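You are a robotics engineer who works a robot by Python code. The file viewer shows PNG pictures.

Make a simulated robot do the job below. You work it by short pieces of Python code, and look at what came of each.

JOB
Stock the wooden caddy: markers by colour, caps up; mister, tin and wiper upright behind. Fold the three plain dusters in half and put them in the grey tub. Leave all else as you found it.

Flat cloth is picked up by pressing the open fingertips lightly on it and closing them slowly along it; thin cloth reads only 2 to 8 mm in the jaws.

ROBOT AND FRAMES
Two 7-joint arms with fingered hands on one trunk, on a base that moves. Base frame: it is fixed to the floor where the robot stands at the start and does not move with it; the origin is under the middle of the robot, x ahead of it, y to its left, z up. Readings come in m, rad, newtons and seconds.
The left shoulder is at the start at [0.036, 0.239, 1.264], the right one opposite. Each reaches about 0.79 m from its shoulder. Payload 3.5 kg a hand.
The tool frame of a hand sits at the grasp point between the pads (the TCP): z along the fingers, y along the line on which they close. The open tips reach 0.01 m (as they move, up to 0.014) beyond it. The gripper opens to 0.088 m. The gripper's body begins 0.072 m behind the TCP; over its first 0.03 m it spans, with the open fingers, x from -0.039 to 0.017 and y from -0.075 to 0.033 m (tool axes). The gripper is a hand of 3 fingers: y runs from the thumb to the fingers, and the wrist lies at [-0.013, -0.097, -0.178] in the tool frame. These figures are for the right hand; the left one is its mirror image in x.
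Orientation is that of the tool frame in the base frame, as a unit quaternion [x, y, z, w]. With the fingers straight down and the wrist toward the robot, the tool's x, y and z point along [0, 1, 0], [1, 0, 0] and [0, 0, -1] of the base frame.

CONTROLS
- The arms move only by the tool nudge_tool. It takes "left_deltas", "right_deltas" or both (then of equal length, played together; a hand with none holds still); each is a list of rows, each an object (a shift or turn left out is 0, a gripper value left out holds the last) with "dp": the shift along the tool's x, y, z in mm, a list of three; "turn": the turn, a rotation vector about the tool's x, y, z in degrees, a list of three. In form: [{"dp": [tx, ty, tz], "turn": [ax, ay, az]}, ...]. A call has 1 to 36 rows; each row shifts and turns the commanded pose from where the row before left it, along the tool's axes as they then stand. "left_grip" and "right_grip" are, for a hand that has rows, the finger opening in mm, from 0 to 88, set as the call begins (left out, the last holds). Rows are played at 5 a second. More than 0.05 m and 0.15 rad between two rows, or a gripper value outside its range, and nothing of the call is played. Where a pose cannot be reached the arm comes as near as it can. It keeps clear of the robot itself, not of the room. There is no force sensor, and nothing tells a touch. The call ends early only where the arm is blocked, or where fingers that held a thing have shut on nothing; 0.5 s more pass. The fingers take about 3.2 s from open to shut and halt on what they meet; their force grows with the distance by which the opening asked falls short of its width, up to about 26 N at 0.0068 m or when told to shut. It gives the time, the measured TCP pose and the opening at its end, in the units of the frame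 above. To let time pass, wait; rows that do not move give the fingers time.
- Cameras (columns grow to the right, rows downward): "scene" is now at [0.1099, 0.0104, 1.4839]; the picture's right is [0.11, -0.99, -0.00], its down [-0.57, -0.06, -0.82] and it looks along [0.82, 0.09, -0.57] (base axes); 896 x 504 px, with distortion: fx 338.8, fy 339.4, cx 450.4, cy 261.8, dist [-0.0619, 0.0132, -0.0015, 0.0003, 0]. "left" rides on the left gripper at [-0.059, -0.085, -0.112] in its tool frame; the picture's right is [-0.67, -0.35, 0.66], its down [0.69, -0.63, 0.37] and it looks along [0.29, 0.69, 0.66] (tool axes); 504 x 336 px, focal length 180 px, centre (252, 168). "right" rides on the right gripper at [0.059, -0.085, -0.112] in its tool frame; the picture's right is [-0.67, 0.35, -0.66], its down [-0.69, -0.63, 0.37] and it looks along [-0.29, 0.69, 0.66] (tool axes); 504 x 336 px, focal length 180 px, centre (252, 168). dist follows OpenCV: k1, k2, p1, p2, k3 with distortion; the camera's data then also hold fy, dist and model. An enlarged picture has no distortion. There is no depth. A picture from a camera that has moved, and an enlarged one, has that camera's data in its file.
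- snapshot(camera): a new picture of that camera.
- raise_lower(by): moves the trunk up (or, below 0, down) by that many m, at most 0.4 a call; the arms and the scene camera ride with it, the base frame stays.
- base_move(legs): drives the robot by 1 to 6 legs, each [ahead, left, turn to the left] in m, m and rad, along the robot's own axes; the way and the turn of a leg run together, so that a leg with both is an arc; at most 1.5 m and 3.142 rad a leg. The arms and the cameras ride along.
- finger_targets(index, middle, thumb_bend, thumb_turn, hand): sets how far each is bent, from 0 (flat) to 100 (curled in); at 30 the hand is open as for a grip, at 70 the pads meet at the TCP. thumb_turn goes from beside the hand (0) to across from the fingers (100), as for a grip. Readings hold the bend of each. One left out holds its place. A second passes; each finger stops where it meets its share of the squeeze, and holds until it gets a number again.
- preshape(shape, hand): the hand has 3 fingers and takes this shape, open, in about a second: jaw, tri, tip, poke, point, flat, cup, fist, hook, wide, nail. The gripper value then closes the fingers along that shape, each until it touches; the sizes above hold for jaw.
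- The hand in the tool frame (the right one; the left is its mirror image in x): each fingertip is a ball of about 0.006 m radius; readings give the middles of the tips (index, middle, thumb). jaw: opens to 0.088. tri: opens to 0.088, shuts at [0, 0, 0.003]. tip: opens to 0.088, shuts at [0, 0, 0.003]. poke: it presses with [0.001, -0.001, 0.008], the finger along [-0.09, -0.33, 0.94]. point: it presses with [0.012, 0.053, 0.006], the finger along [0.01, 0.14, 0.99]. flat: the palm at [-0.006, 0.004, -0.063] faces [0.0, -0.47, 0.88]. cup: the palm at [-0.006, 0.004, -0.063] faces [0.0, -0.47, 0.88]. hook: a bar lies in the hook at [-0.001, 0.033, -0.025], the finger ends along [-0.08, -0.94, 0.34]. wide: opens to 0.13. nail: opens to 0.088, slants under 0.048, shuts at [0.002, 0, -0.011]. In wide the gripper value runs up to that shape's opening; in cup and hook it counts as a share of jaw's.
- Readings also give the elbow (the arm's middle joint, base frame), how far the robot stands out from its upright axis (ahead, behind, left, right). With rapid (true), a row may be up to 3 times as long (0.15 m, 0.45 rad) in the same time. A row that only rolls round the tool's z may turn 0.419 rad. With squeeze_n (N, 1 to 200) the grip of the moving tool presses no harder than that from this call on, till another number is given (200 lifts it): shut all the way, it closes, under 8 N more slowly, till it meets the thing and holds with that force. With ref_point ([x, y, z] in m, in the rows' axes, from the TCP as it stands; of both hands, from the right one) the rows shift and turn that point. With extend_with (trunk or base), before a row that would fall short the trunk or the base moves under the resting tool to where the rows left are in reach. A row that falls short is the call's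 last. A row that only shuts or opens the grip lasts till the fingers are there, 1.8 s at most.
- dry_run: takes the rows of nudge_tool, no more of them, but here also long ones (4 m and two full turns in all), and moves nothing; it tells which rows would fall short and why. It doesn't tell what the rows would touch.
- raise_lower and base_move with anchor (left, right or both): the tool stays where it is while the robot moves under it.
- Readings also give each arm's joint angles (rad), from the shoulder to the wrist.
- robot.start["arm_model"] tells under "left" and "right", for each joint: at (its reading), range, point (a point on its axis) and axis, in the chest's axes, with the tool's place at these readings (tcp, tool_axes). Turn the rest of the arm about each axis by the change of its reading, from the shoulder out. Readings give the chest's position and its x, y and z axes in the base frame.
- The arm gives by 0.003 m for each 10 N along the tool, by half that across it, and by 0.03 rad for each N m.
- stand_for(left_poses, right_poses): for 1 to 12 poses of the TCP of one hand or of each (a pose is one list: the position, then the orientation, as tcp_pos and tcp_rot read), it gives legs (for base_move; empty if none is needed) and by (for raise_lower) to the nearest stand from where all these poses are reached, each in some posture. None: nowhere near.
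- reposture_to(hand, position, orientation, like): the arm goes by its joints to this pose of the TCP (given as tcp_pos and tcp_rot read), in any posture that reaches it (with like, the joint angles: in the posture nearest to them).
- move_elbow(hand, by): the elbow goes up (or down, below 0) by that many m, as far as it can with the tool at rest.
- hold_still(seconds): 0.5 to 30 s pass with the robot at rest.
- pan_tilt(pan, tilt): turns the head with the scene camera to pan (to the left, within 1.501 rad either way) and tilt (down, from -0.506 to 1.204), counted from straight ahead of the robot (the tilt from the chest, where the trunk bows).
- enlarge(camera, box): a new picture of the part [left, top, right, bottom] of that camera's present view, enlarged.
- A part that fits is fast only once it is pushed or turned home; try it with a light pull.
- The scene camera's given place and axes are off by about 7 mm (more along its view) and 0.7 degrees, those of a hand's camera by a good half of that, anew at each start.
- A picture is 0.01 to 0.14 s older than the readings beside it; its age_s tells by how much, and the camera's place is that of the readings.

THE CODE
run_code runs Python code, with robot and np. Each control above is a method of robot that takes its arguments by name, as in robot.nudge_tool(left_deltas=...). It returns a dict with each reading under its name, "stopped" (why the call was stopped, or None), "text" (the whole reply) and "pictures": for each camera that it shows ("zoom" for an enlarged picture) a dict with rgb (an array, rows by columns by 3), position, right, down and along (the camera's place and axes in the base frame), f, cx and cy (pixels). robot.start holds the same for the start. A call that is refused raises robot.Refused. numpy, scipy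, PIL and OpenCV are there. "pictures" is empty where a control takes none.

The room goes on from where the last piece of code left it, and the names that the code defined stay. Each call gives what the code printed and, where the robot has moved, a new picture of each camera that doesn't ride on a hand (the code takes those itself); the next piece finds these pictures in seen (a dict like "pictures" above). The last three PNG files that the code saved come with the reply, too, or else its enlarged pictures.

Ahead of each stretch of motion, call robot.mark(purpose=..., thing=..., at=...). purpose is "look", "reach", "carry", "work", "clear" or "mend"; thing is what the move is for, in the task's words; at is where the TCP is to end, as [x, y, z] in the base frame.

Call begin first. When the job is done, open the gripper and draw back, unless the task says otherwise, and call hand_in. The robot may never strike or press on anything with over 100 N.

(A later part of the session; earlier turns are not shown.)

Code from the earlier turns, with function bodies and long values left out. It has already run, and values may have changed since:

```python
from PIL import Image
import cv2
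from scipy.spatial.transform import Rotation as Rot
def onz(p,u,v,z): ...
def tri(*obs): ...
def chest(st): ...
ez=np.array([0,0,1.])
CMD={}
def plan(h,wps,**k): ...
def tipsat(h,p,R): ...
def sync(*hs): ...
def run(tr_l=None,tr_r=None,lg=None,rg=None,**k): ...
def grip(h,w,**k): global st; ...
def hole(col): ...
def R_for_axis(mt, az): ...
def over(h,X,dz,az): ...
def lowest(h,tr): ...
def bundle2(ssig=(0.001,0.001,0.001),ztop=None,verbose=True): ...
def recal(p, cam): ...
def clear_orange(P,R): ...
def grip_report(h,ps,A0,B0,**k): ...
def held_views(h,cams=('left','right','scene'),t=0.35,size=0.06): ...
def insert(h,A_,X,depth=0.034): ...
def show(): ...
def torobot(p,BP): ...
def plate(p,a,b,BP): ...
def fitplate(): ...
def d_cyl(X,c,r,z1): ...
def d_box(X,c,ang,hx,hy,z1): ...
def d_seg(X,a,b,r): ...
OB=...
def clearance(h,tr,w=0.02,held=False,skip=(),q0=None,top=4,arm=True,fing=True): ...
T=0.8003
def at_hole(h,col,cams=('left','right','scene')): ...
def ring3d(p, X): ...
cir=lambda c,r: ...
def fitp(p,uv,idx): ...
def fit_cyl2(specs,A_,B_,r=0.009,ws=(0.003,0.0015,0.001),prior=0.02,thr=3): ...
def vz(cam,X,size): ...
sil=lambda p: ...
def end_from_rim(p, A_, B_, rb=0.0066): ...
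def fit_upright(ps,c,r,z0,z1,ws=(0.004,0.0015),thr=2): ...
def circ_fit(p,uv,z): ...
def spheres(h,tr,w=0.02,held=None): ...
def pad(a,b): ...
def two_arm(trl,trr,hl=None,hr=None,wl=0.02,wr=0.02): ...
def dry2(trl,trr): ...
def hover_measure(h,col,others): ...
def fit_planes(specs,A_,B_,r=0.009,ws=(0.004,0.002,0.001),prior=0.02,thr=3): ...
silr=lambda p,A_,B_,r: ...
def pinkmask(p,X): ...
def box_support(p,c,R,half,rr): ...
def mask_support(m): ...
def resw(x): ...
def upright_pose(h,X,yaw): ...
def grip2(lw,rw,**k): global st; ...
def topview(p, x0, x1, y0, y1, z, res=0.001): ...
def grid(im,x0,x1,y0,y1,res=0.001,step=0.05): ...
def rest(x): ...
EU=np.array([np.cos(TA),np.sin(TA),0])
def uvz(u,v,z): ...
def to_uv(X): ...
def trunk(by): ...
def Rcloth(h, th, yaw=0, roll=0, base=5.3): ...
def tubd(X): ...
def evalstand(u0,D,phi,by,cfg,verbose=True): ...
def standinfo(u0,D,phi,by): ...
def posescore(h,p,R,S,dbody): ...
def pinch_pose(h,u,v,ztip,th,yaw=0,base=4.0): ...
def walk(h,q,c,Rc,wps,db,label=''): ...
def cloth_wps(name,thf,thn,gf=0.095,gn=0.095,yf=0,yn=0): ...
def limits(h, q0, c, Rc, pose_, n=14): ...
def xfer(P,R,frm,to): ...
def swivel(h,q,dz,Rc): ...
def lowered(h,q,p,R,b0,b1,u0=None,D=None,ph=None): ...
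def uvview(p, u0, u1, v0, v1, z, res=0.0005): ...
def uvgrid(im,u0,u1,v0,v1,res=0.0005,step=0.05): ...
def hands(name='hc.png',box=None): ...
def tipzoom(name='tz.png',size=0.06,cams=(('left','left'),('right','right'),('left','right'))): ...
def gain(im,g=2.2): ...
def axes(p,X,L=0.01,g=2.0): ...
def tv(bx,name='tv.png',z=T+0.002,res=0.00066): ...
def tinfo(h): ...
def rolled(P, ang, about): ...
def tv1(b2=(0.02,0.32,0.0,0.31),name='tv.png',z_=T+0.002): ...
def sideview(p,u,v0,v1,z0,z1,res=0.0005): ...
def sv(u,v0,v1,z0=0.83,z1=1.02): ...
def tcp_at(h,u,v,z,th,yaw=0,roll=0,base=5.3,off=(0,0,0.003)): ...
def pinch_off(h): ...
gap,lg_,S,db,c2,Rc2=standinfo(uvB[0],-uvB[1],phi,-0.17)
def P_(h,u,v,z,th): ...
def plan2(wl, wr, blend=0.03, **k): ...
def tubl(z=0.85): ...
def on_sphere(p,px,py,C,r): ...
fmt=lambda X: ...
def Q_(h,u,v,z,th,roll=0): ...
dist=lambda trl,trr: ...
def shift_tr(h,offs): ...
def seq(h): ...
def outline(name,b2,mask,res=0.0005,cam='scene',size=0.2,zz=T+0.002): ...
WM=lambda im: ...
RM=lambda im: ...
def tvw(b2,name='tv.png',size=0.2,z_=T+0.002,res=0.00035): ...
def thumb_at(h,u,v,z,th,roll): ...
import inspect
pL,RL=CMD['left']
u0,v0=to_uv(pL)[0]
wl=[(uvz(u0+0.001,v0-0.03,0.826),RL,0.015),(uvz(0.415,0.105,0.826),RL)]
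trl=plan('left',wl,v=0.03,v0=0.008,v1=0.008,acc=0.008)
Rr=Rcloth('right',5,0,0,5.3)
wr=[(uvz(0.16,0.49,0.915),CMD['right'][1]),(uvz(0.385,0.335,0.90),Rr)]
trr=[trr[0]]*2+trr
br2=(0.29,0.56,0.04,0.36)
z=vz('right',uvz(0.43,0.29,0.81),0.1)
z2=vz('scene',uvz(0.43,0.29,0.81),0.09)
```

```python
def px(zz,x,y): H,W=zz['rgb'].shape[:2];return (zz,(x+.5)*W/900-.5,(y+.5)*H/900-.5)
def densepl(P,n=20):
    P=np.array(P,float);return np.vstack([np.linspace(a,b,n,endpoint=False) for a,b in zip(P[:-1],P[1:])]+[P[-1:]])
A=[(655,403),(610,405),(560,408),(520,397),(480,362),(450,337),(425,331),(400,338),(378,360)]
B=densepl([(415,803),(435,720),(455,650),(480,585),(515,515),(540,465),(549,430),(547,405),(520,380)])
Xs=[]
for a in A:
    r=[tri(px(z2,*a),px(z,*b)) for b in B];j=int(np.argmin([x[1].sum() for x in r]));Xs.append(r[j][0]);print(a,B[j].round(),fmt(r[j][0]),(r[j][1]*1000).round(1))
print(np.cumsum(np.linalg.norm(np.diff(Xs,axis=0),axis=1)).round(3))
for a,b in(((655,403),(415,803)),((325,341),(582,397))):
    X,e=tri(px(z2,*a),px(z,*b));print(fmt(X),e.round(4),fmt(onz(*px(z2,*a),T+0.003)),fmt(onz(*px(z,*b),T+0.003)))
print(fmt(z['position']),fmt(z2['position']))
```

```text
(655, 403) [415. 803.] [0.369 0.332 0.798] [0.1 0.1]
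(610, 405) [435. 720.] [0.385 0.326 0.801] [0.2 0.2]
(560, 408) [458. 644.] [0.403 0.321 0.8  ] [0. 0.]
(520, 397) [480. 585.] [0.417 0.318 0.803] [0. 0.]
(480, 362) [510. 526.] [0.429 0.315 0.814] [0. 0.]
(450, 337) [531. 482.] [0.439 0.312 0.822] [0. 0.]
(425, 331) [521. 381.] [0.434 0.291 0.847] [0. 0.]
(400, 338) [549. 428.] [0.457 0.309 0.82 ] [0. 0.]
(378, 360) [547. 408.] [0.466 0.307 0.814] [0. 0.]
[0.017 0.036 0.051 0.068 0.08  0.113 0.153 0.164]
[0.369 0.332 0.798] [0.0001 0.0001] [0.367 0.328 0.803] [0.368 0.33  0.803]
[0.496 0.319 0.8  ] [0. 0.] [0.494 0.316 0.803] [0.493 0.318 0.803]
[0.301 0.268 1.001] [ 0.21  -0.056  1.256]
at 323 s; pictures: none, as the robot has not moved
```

```python
OFF={h:pinch_off(h) for h in('left','right')}
C0=np.array([0.415,0.108])
def arc(a,r): return C0+r*np.array([-np.sin(np.radians(a)),np.cos(np.radians(a))])
w=[thumb_at('right',0.392,0.296,0.835,4,-4)+(0.02,),thumb_at('right',*arc(6,0.183),0.8056,4,-4)]
tr1=plan('right',w,v=0.035,v0=0.012,v1=0.005,acc=0.010)
tr2=[thumb_at('right',*arc(a,r),0.8056,4,-4) for a,r in((7.5,0.183),(10.5,0.182),(14.5,0.181),(18.5,0.180),(22.5,0.179),(26,0.178),(28.5,0.177))]
trr=tr1+tr2
X=tipsat('right',*tr1[-1]);print(np.c_[to_uv(X),X[:,2]].round(4));X=tipsat('right',*trr[-1]);print(np.c_[to_uv(X),X[:,2]].round(4))
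trl=[CMD['left']]
print(dry2(trl,trr));clearance('right',trr,0.088);two_arm(trl,trr,wl=0,wr=0.088)
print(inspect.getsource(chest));print(list(OB));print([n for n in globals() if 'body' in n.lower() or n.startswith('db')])
```

```text
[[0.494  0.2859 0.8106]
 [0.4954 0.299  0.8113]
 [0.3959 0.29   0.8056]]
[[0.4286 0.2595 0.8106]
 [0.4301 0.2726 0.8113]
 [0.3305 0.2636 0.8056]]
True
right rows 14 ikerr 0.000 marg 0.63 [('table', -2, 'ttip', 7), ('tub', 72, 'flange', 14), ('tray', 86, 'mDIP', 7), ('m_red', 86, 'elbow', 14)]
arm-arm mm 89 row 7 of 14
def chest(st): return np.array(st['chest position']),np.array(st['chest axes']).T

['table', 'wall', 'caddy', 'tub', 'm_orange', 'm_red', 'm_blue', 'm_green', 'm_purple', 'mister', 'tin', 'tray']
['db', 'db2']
at 323 s; pictures: scene
```

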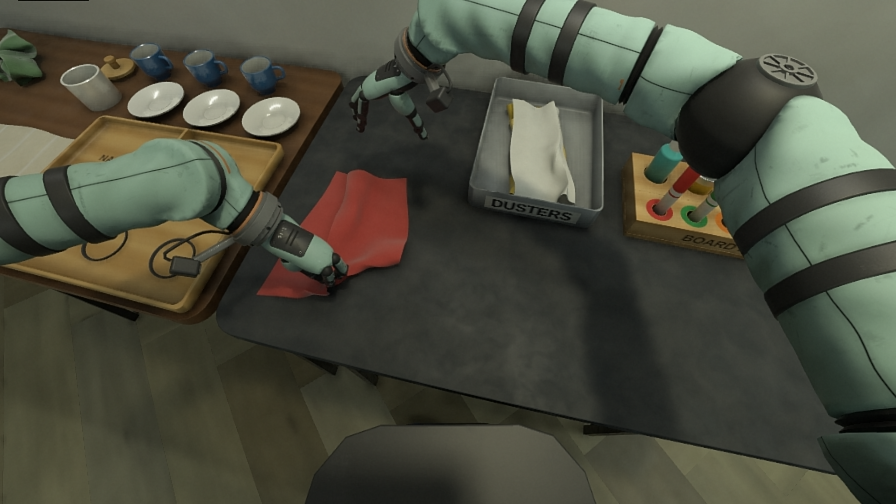

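```python
robot.mark(purpose='mend',thing='red duster',at=[float(x) for x in trr[-1][0]])
st=run(None,trr);tinfo('right')
br2=(0.25,0.56,0.04,0.36)
tvw(br2,'tv.png');tipzoom('tz.png',0.12,cams=(('right','right'),('scene','right'),('left','right')))
```

```text
t 326.6 rows 14 stopped None chest [1.0096, 0.4927, 1.085]
  right [1.2585 0.0524 0.8111] err mm [-0.3 -0.9  0.5] deg [ 0.15  0.21 -0.05] w 0.087 elb [0.869, 0.071, 1.049] q [1.6, 0.51, -1.438, 1.433, 1.656, -0.747, 0.094]
  ! ["right joints allow a turn about the tool's z of: [0.0, -1.047]"]
right t 326.6 w 0.087 bend [31.0, 30.0, 27.0, 100.0] tips uvz [[0.4283, 0.2604, 0.811], [0.4297, 0.2734, 0.8116], [0.3286, 0.2623, 0.8077]] lag [-0.3 -0.9  0.5] None
at 327 s; pictures: scene, tv.png, tz.png
```

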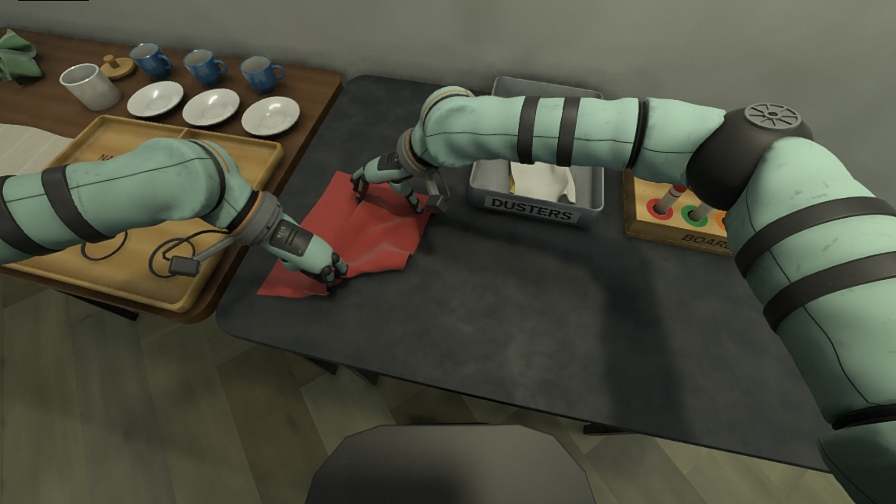

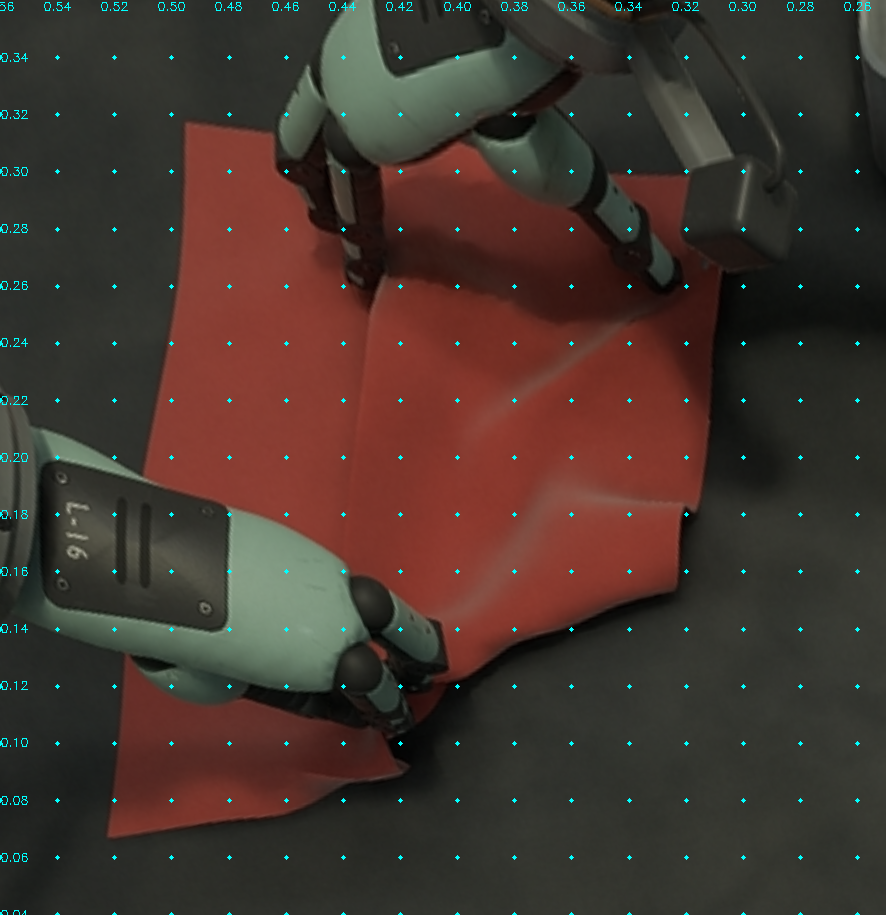

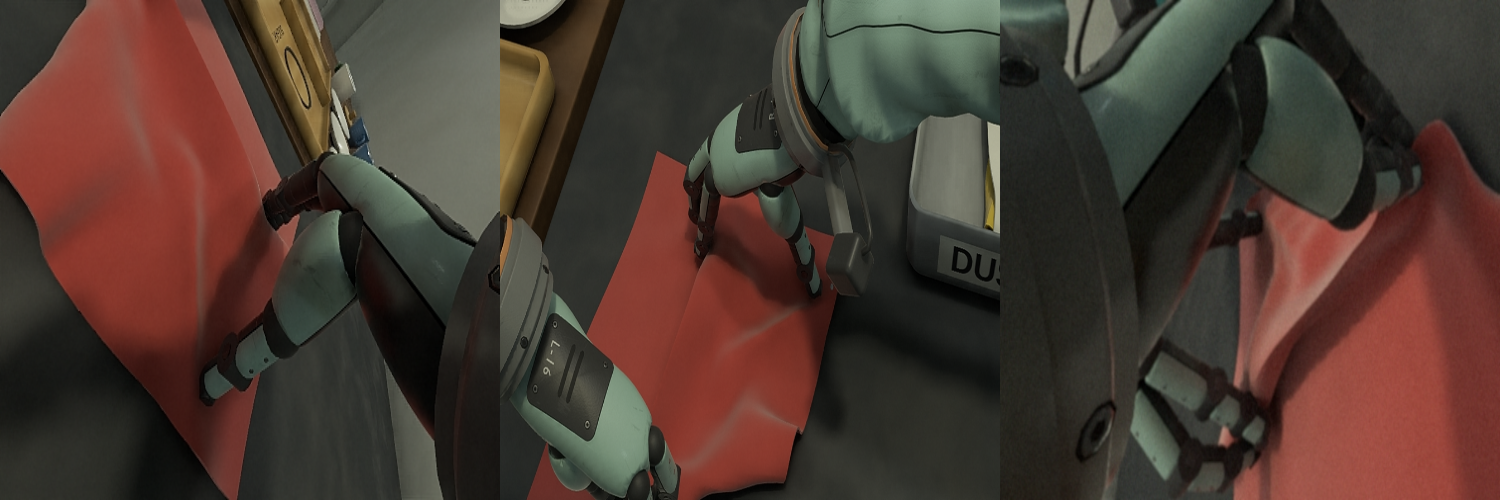

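```python
X=uvz(0.41,0.265,0.81)
zs={}
for cam,nm,s in(('left','a.png',0.06),('scene','b.png',0.06),('right','c.png',0.07)):
    zs[cam]=vz(cam,X,s);im=np.asarray(zs[cam]['rgb']).astype(np.float32);im=np.clip(255*(im/255)**0.75,0,255).astype(np.uint8)
    Image.fromarray(cv2.resize(im,(900,900),interpolation=cv2.INTER_CUBIC)).save(nm)
```

```text
at 327 s; pictures: a.png, b.png, c.png
```

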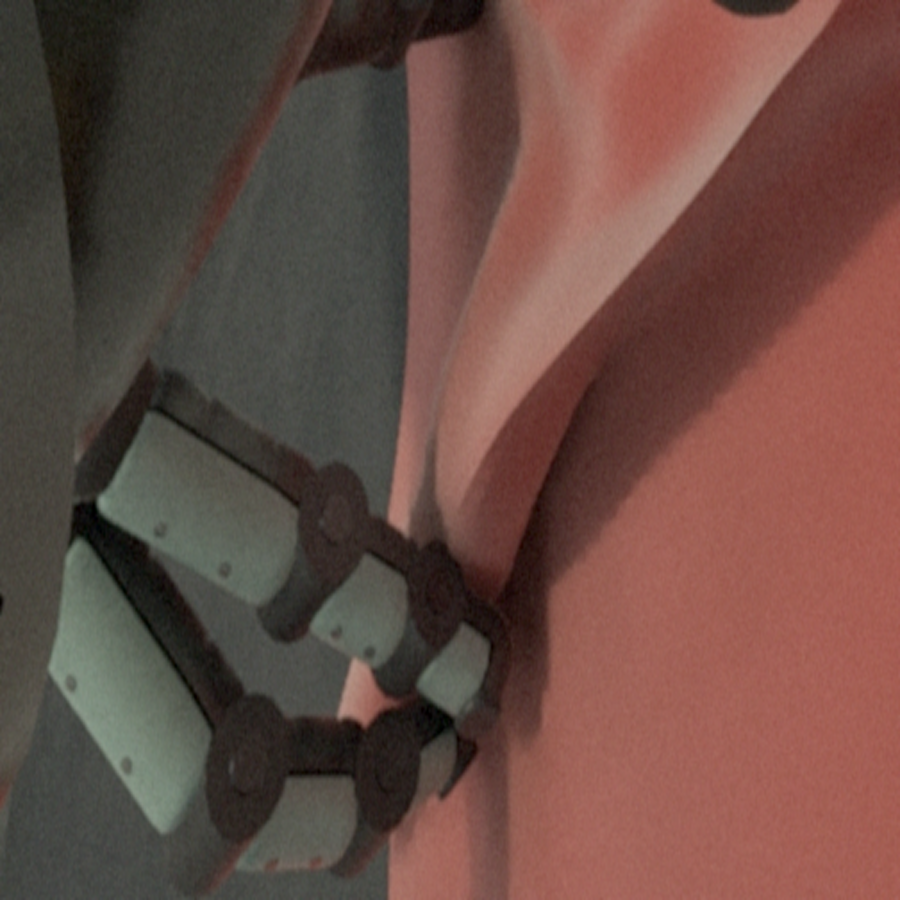

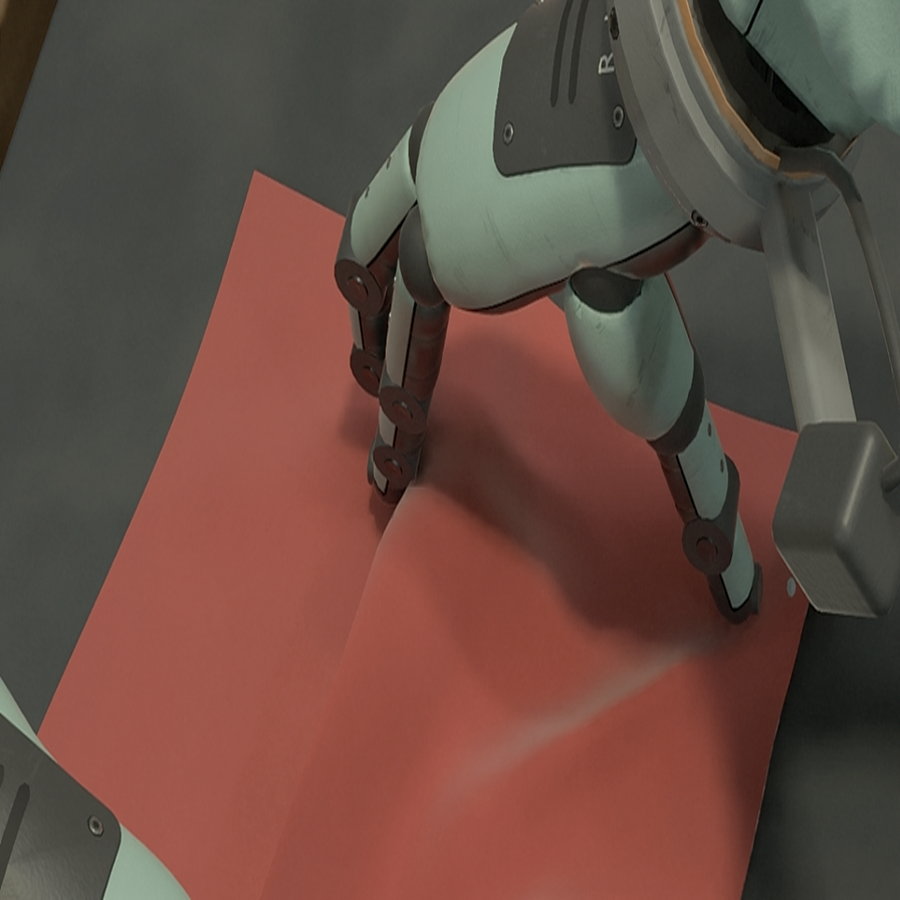

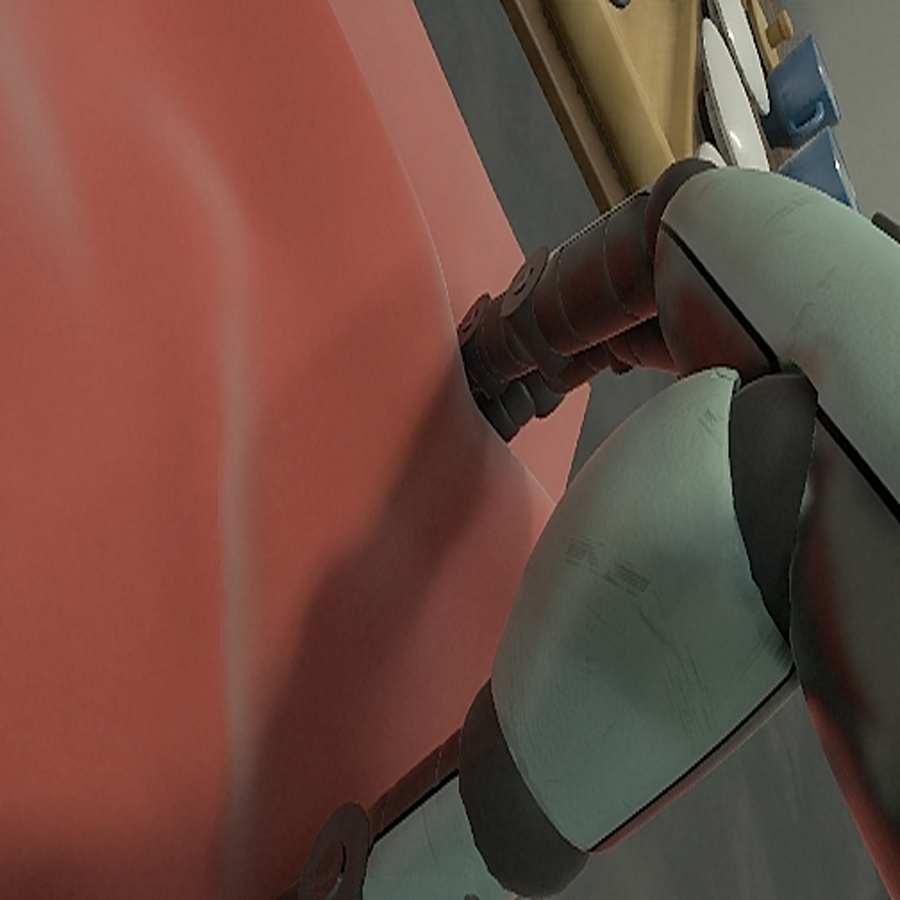

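```python
PF=pinch_pose('right',0.408,0.271,0.8060,4,0,base=5.3)
P0=CMD['right'];dv=PF[0]-P0[0];print(to_uv(PF[0]),PF[0][2],dv)
from scipy.spatial.transform import Slerp
sl=Slerp([0,1],Rot.from_matrix([P0[1],PF[1]]))
prof=[(0.05,0.008),(0.28,0.016),(0.52,0.019),(0.74,0.019),(0.9,0.018),(0.98,0.016),(1,0.012),(1,0.008),(1,0.004),(1,0.001),(1,0)]
trr=[P0]+[(P0[0]+dv*s+ez*h_,sl(s).as_matrix()) for s,h_ in prof]
robot.mark(purpose='reach',thing='red duster',at=[float(x) for x in PF[0]])
st=run(None,trr,rg=42,squeeze_n=12);tinfo('right')
tvw(br2,'tv.png');tipzoom('tz.png',0.07,cams=(('right','right'),('scene','right'),('left','right')))
```

```text
[[0.4079 0.2708]] 0.8087282885240883 [ 0.0274 -0.0045 -0.0018]
t 329.0 rows 11 stopped None chest [1.0093, 0.4935, 1.0851]
  right [1.2866 0.049  0.8113] err mm [0.4 0.3 2.6] deg [ 0.04 -0.1  -0.05] w 0.0422 elb [0.905, 0.082, 1.047] q [1.627, 0.391, -1.421, 1.264, 1.74, -0.813, 0.033]
  ! ["right joints allow a turn about the tool's z of: [1.92, -0.873]"]
right t 329.0 w 0.0422 bend [51.0, 51.0, 51.0, 100.0] tips uvz [[0.4351, 0.2665, 0.8088], [0.4351, 0.2797, 0.8102], [0.38, 0.2707, 0.8068]] lag [0.4 0.3 2.6] None
at 329 s; pictures: scene, tv.png, tz.png
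```

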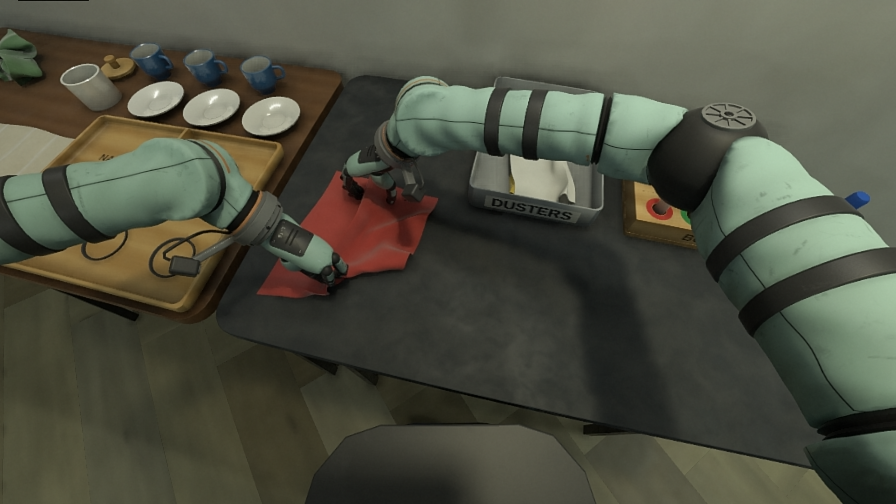

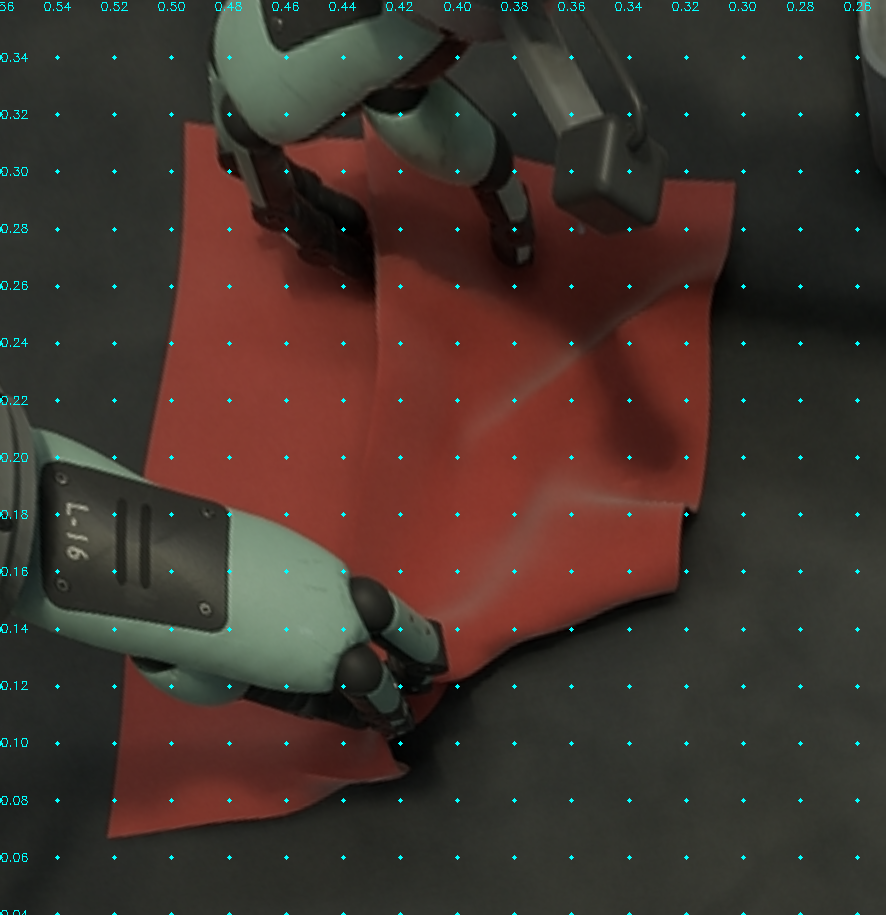

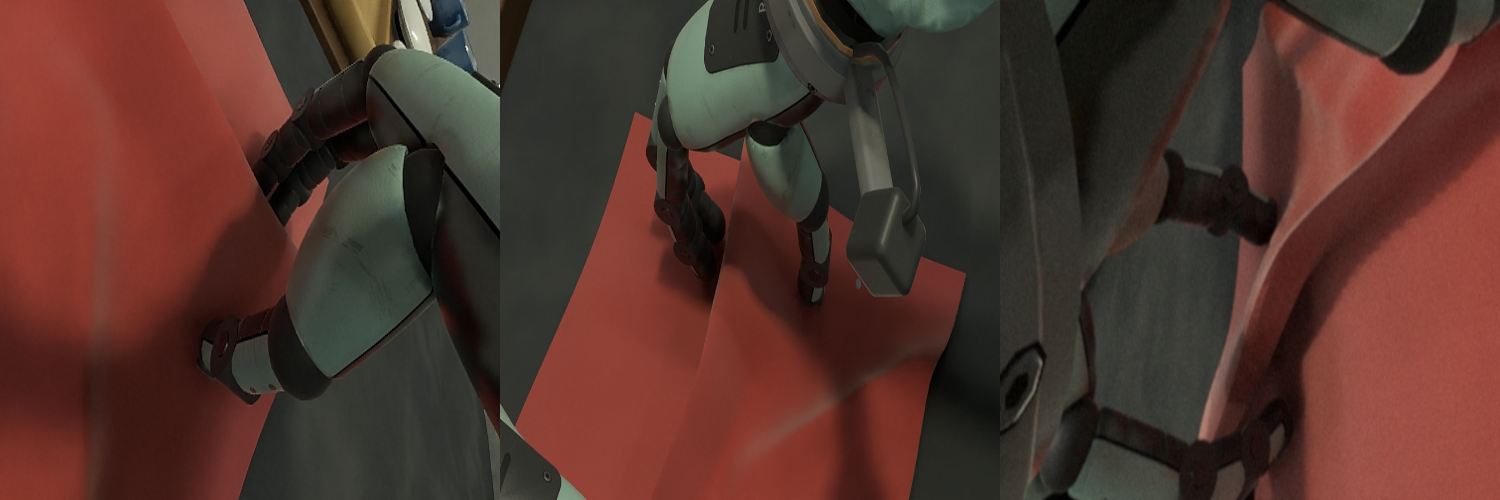

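```python
P0=CMD['right'];P1=rolled(P0,1.0,[0,0.025,0.003]);p1=P1[0]-EU*0.004
trr=[P0]+[(P0[0]+(p1-P0[0])*s,P1[1]) for s in (0.3,0.6,0.85,1.0,1.0)]
st=run(None,trr,rg=18,squeeze_n=8);tinfo('right')
tvw(br2,'tv.png');tipzoom('tz.png',0.06,cams=(('right','right'),('scene','right'),('left','right')))
```

```text
t 330.6 rows 5 stopped stopped in row 5 (right hand): the held thing left the tool; the commanded pose is now the measured one chest [1.0096, 0.493, 1.085]
  right [1.2822 0.0483 0.8103] err mm [-0.  -0.1  1.1] deg [-0.08  0.03  0.06] w 0.0182 elb [0.903, 0.081, 1.049] q [1.634, 0.4, -1.428, 1.276, 1.74, -0.829, 0.049]
  ! ["right joints allow a turn about the tool's z of: [1.92, -0.873]", 'stopped in row 5 (right hand): the held thing left the tool; the commanded pose is now the measured one']
right cmd-meas mm [ 0.6 -0.4 -0.3] deg [ 0.01 -0.13 -0.02]
right t 330.6 w 0.0182 bend [65.0, 62.0, 63.0, 100.0] tips uvz [[0.4169, 0.2656, 0.8077], [0.4184, 0.2799, 0.8085], [0.3918, 0.2708, 0.8087]] lag [-0.6  0.4  0.3] stopped in row 5 (right hand): the held thing left the tool; the commanded pose is now the measured one
at 331 s; pictures: scene, tv.png, tz.png
```

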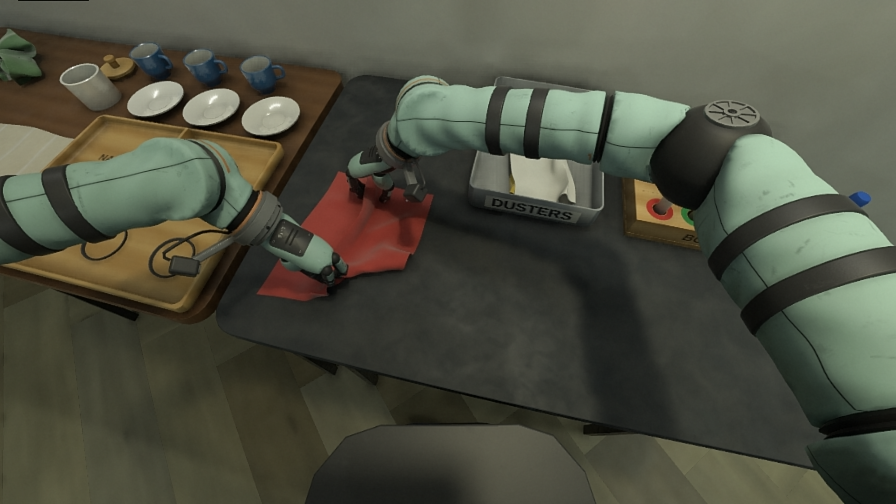

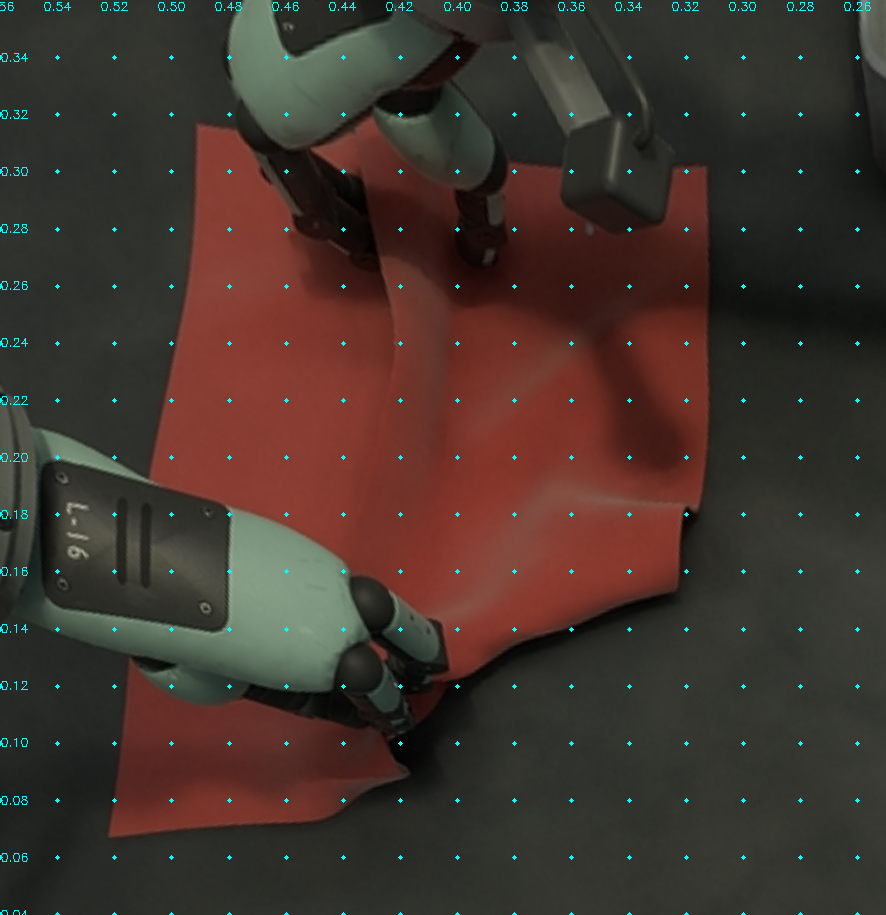

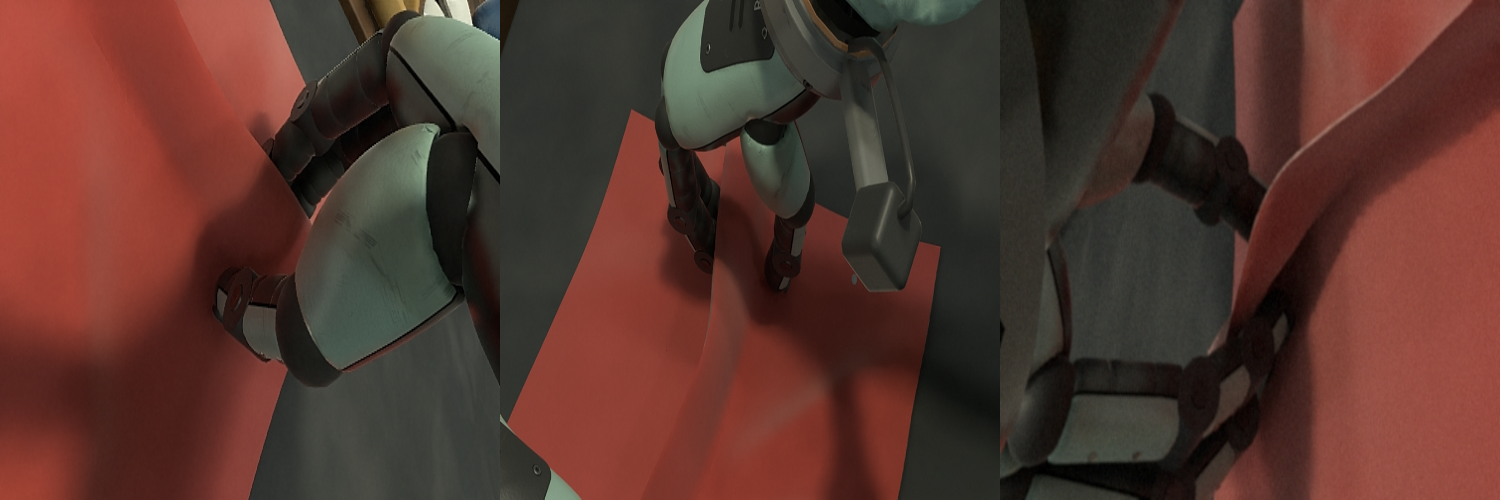

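```python
P0=CMD['right'];P1=rolled(P0,-1.0,[0,0.012,0.003]);p1=P1[0]-EU*0.0055-ez*0.0004
trr=[P0]+[(P0[0]+(p1-P0[0])*s,P1[1]) for s in (0.35,0.7,0.95,1.0,1.0,1.0)]
st=run(None,trr,rg=0,squeeze_n=12);tinfo('right')
tvw(br2,'tv.png');tipzoom('tz.png',0.06,cams=(('right','right'),('scene','right'),('left','right')))
```

```text
t 332.3 rows 6 stopped None chest [1.0097, 0.4931, 1.085]
  right [1.2772 0.0476 0.8102] err mm [-0.   0.2  0.8] deg [-0.04 -0.01 -0.1 ] w 0.0077 elb [0.895, 0.078, 1.048] q [1.62, 0.426, -1.426, 1.311, 1.716, -0.808, 0.052]
  ! ["right joints allow a turn about the tool's z of: [1.92, -0.873]"]
right t 332.3 w 0.0077 bend [70.0, 67.0, 68.0, 100.0] tips uvz [[0.4071, 0.2666, 0.8089], [0.4085, 0.28, 0.8085], [0.3953, 0.2698, 0.8098]] lag [-0.   0.2  0.8] None
at 332 s; pictures: scene, tv.png, tz.png
```

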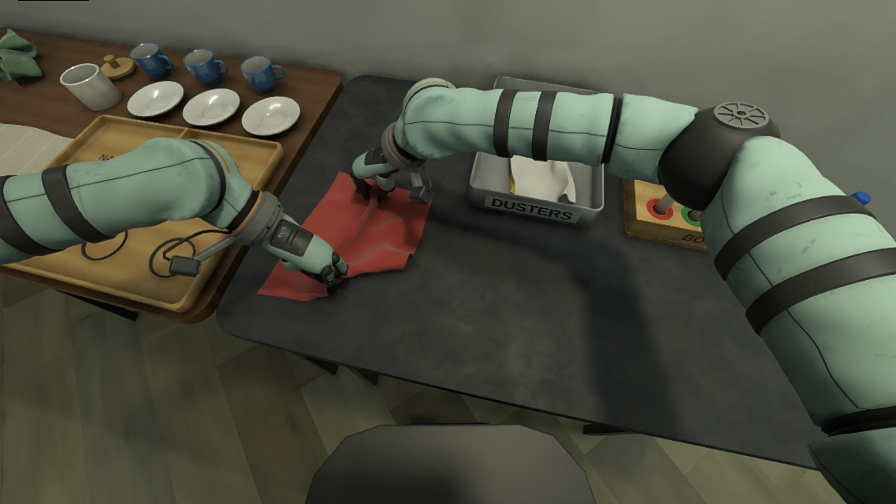

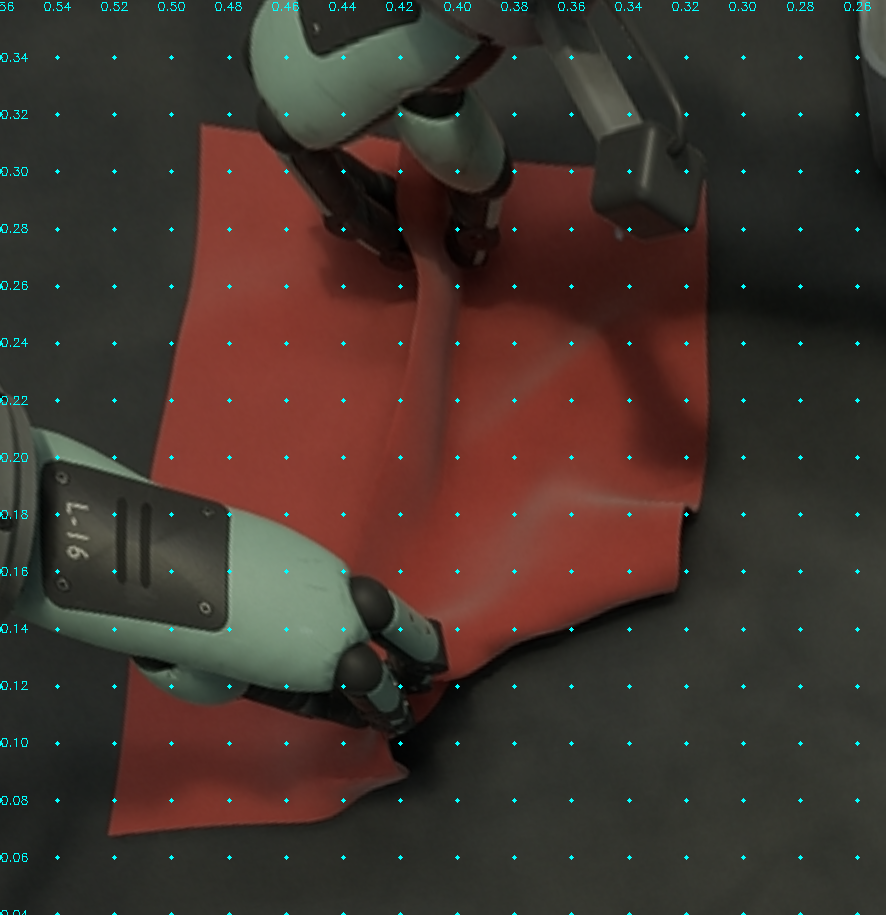

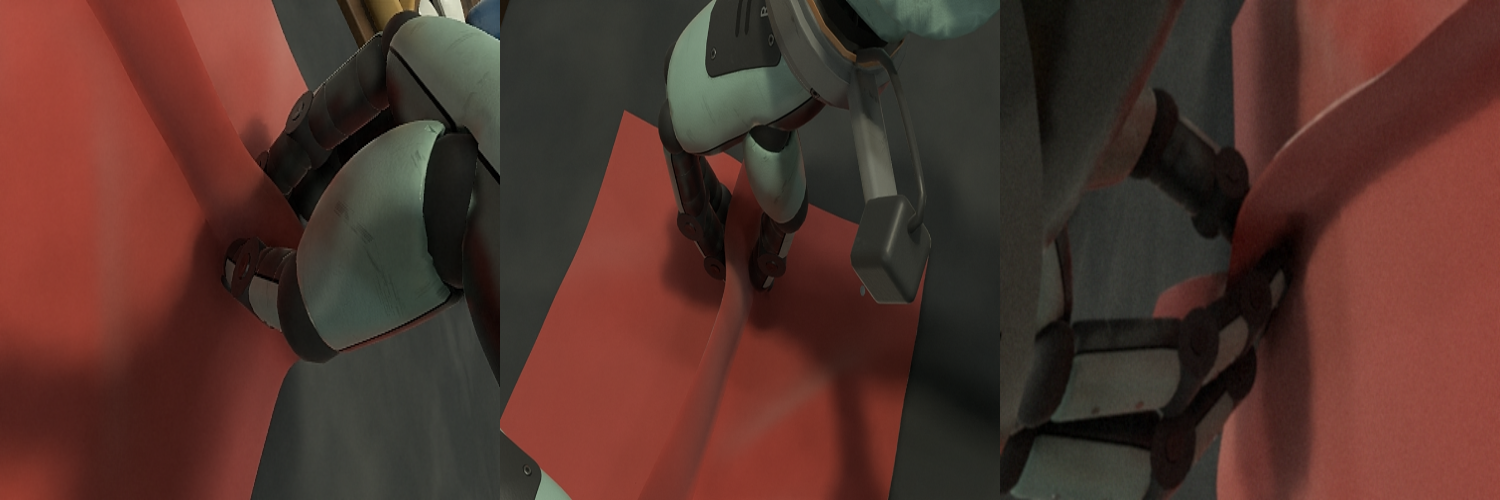

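```python
OFF={h:pinch_off(h) for h in('left','right')};print(OFF)
for h in('left','right'): print(h,fmt(CMD[h][0]+CMD[h][1]@OFF[h]))
# height map from the obstacle model
zs_=np.arange(1.02,0.80,-0.002)
print('      ',' '.join('%5.2f'%u for u in np.arange(0.06,-0.101,-0.01)))
for v in np.arange(0.48,0.259,-0.02):
    row=[]
    for u in np.arange(0.06,-0.101,-0.01):
        X=np.array([uvz(u,v,z_) for z_ in zs_]);d=np.min([OB[k](X) for k in OB if k not in('table','wall')],axis=0);j=np.where(d<=0.003)[0]
        row.append('%5.3f'%zs_[j[0]] if len(j) else '  .  ')
    print('%5.2f '%v,' '.join(row))
def path(W,VL=0.354,VR=0.522):
    return [Q_('left',u,VL+dv,z,tl,rl) for u,dv,z,tl,rl,tr_,rr in W],[Q_('right',u,VR+dv,z,tr_,rr) for u,dv,z,tl,rl,tr_,rr in W]
W=[(0.395,-0.20,0.93,3,0,6,0),(0.27,-0.06,0.985,3,4,18,0),(0.10,0,0.985,3,8,20,0),(0.018,0,0.975,3,10,20,0),(0.018,0,0.915,3,10,20,0),(0.05,0,0.897,3,8,20,0),(0.09,0,0.878,4,6,20,0),(0.135,0,0.857,5,3,20,0),(0.178,0,0.838,7,0,22,0)]
wl,wr=path(W);c,Rc=chest(st)
for h,w in(('left',wl),('right',wr)): walk(h,np.array(st[h+'_joint angles']),c,Rc,w,db)
trl,trr=plan2(wl[:5],wr[:5],v=0.035);print(len(trl),dry2(trl,trr));clearance('left',trl,0,top=6);clearance('right',trr,0,top=6);two_arm(trl,trr,wl=0,wr=0)
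```

```text
{'left': array([ 0.0026, -0.0059,  0.0027]), 'right': array([-0.0004,  0.0027,  0.001 ])}
left [0.421 0.108 0.823]
right [0.402 0.272 0.808]
        0.06  0.05  0.04  0.03  0.02  0.01 -0.00 -0.01 -0.02 -0.03 -0.04 -0.05 -0.06 -0.07 -0.08 -0.09 -0.10
 0.48    .   0.850   .     .     .     .     .     .     .     .     .     .     .     .     .     .     .  
 0.46    .   0.852   .     .     .     .     .     .     .     .     .     .     .     .     .     .     .  
 0.44    .   0.852   .     .     .     .     .   0.846 0.846 0.846 0.846 0.844   .     .     .     .     .  
 0.42    .   0.852   .     .     .     .     .   0.848 0.848 0.848 0.848 0.848 0.848 0.848 0.848 0.848 0.848
 0.40    .   0.852   .     .     .     .     .   0.848 0.848 0.904 0.932 0.932 0.904 0.848 0.848 0.874 0.874
 0.38    .   0.852   .     .     .     .     .   0.848 0.848 0.902 0.930 0.904 0.902 0.848 0.848 0.874 0.874
 0.36    .   0.852   .     .     .     .     .   0.848 0.848 0.848 0.848 0.848 0.848 0.848 0.848 0.848 0.848
 0.34    .   0.852   .     .     .     .     .   0.848 0.848 0.848 0.848 0.848 0.848 0.848 0.848 0.848 0.848
 0.32    .   0.852   .     .     .     .     .   0.848 0.848 0.940 0.940 0.940 0.848 0.848 0.848 0.940 0.940
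 0.30    .   0.852   .     .     .     .     .   0.848 0.848 0.848 0.848 0.848 0.848 0.848 0.848 0.848 0.848
 0.28    .     .     .     .     .     .     .     .     .     .     .     .     .     .     .     .     .  
 0.26    .     .     .     .     .     .     .     .     .     .     .     .     .     .     .     .     .  
 l 0.37/2.0/b145/table74 | 0.41/1.4/b138/tub122 | 0.39/0.5/b126/m_red115 | ERR0.025 0.15/0.1/b71/m_red47 | ERR0.024 0.12/0.1/b74/m_red21 | ERR0.018 0.13/0.1/b83/m_red31 | ERR0.002 0.23/0.2/b105/tub29 | 0.44/0.6/b142/tub39 | 0.51/0.8/b146/tub39
 r 0.84/1.2/b154/table57 | 0.74/0.9/b146/tub114 | 0.56/0.8/b134/wall66 | 0.47/0.8/b162/wall66 | 0.49/0.8/b192/tub56 | 0.54/0.8/b181/tub40 | 0.60/0.8/b159/tub28 | 0.65/0.7/b144/tub34 | 0.72/0.7/b151/tub33
DRY ['left hand would fall short: row 18, 19, 20 (row 18: the arm is stretched; short by 0.022 m and 0.017 rad; no clear posture reaches the last pose from here; it does with the base 0.1 m ahead and 0.0 to the left and the trunk moved by -0.15; with extend_with the robot looks for a place from which the rows are in reach)']
24 False
left rows 23 ikerr 0.024 marg 0.07 [('table', 17, 'itip', 0), ('m_red', 23, 'iPIP', 23), ('mister', 30, 'mDIP', 23), ('tub', 63, 'ttip', 23), ('caddy', 66, 'itip', 23), ('m_green', 71, 'mPIP', 23)]
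right rows 23 ikerr 0.000 marg 0.49 [('table', 0, 'ttip', 0), ('tub', 59, 'itip', 23), ('wall', 66, 'mtip', 19), ('mister', 67, 'cam', 23), ('m_green', 89, 'fore', 23), ('m_orange', 90, 'fore', 23)]
arm-arm mm 70 row 17 of 23
at 332 s; pictures: scene
```

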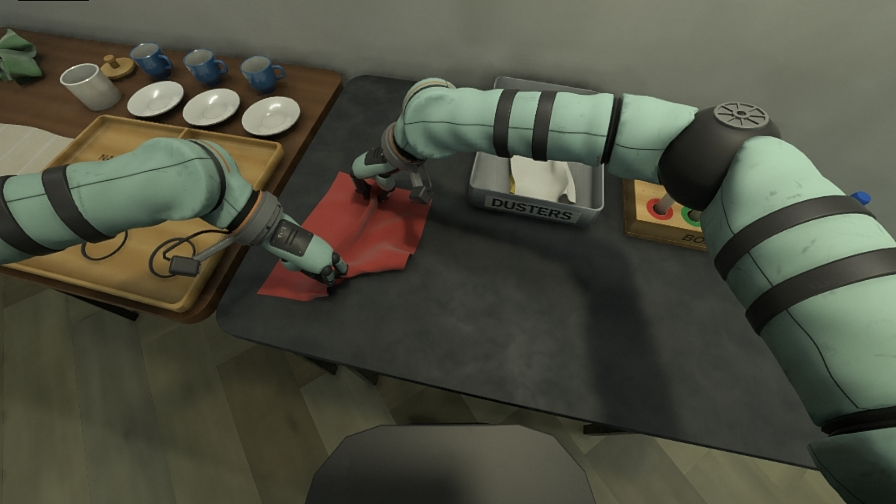

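```python
for tl,rl in((12,18),(15,15),(16,20),(20,12)):
    W=[(0.395,-0.20,0.93,3,0,6,0),(0.27,-0.06,0.985,6,5,20,0),(0.10,0,0.98,tl-2,rl-4,24,0),(0.015,0,0.97,tl,rl,24,0),(0.015,0,0.915,tl,rl,24,0),(0.05,0,0.897,tl,rl-4,24,0),(0.09,0,0.878,tl-2,rl-8,24,0),(0.135,0,0.857,tl-4,4,24,0),(0.178,0,0.838,8,0,24,0)]
    wl,wr=path(W);print(tl,rl)
    walk('left',np.array(st['left_joint angles']),c,Rc,wl,db)
    trl,trr=plan2(wl[:5],wr[:5],v=0.035);print(len(trl),dry2(trl,trr));two_arm(trl,trr,wl=0,wr=0)
walk('right',np.array(st['right_joint angles']),c,Rc,wr,db)
```

```text
12 18
 l 0.37/2.0/b145/table74 | 0.47/1.4/b136/tub122 | 0.49/0.9/b148/m_red114 | 0.36/0.6/b124/m_red43 | 0.33/0.6/b126/m_red19 | 0.38/0.7/b135/m_red32 | 0.47/0.8/b136/tub30 | 0.54/0.8/b135/tub40 | 0.62/0.9/b133/tub39
24 True
arm-arm mm 69 row 17 of 23
15 15
 l 0.37/2.0/b145/table74 | 0.47/1.4/b136/tub122 | 0.50/0.9/b148/m_red112 | 0.38/0.7/b125/m_red42 | 0.35/0.7/b127/m_red18 | 0.40/0.7/b137/m_red29 | 0.49/0.8/b141/tub28 | 0.57/0.9/b133/tub39 | 0.63/0.9/b134/tub39
24 True
arm-arm mm 69 row 17 of 23
16 20
 l 0.37/2.0/b145/table74 | 0.47/1.4/b136/tub122 | 0.50/1.0/b148/m_red114 | 0.43/0.8/b136/m_red43 | 0.39/0.8/b135/m_red19 | 0.44/0.8/b130/m_red32 | 0.52/0.9/b129/tub30 | 0.59/0.9/b131/tub40 | 0.64/0.9/b135/tub39
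24 True
arm-arm mm 70 row 12 of 23
20 12
 l 0.37/2.0/b145/table74 | 0.47/1.4/b136/tub122 | 0.52/1.0/b147/m_red110 | 0.42/0.8/b129/m_red40 | 0.39/0.8/b131/m_red14 | 0.44/0.8/b140/m_red26 | 0.52/0.9/b145/tub27 | 0.61/1.0/b138/tub37 | 0.66/0.9/b139/tub39
24 True
arm-arm mm 70 row 12 of 23
 r 0.84/1.2/b154/table57 | 0.79/1.0/b145/tub114 | 0.63/0.9/b135/wall66 | 0.53/0.9/b179/wall66 | 0.54/0.9/b209/tub56 | 0.60/1.0/b192/miste35 | 0.66/0.9/b174/miste25 | 0.73/0.9/b143/miste34 | 0.78/0.8/b147/tub33
at 332 s; pictures: scene
```

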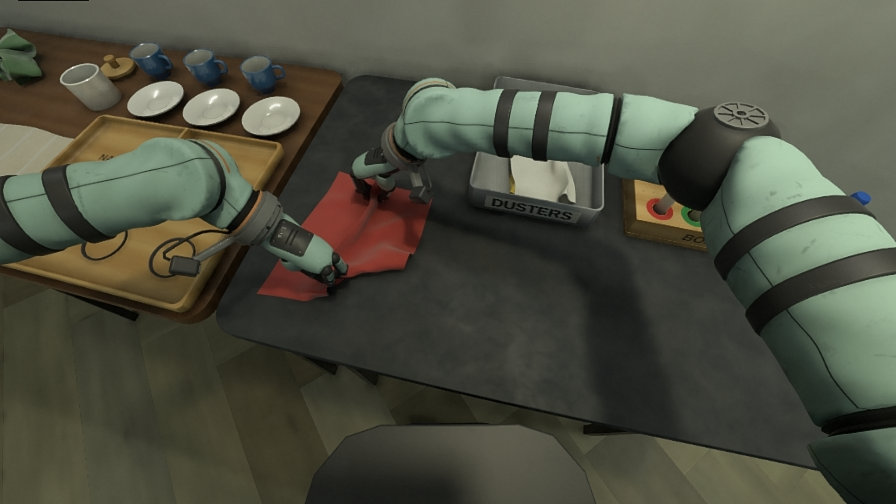

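```python
wl=[Q_('left',0.418,0.112,0.85,3,0),Q_('left',0.39,0.16,0.945,4,2)];wr=[Q_('right',0.402,0.279,0.845,4,0),Q_('right',0.385,0.328,0.945,8,0)]
trl,trr=plan2(wl,wr,v=0.028,v0=0.006,v1=0.008,acc=0.007);print(dist(trl,trr));assert dry2(trl,trr)
robot.mark(purpose='carry',thing='red duster',at=[float(x) for x in trl[-1][0]])
st=run(trl,trr,squeeze_n=12);tinfo('left');tinfo('right')
X=uvz(0.39,0.245,0.89);ims=[]
for cam,s in(('scene',0.17),('left',0.14),('right',0.14)):
    zz=vz(cam,X,s);ims.append(cv2.resize(np.asarray(zz['rgb']).astype(np.uint8),(700,700)))
Image.fromarray(np.hstack(ims)).save('tz.png');hands()
```

```text
[0.1657, 0.166, 0.1666, 0.1675, 0.1678, 0.1678, 0.1679, 0.168, 0.168, 0.1681]
t 334.6 rows 9 stopped None chest [1.0096, 0.4922, 1.085]
  left [1.2509 0.1591 0.9482] err mm [-1.1 -0.5  0.5] deg [ 0.28 -0.1  -0.18] w 0.0 elb [1.529, 0.395, 1.103] q [1.419, 1.274, -0.995, 2.04, 2.436, -1.299, -0.457]
  right [ 1.2658 -0.0097  0.9468] err mm [-0.2  0.4  0.8] deg [0.12 0.14 0.14] w 0.0074 elb [0.889, 0.074, 1.122] q [1.826, 0.517, -1.307, 1.215, 2.011, -1.086, -0.038]
  ! ["left joints allow a turn about the tool's z of: [0.698, -2.269]", "right joints allow a turn about the tool's z of: [1.745, -0.698]"]
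left t 334.6 w 0.0 bend [71.0, 72.0, 65.0, 100.0] tips uvz [[0.3823, 0.1555, 0.9451], [0.3841, 0.1675, 0.9455], [0.3945, 0.1592, 0.9456]] lag [-1.1 -0.5  0.5] None
right t 334.6 w 0.0074 bend [70.0, 68.0, 68.0, 100.0] tips uvz [[0.3904, 0.3227, 0.945], [0.3921, 0.3373, 0.945], [0.3786, 0.3259, 0.9464]] lag [-0.2  0.4  0.8] None
at 336 s; pictures: scene, hc.png
```

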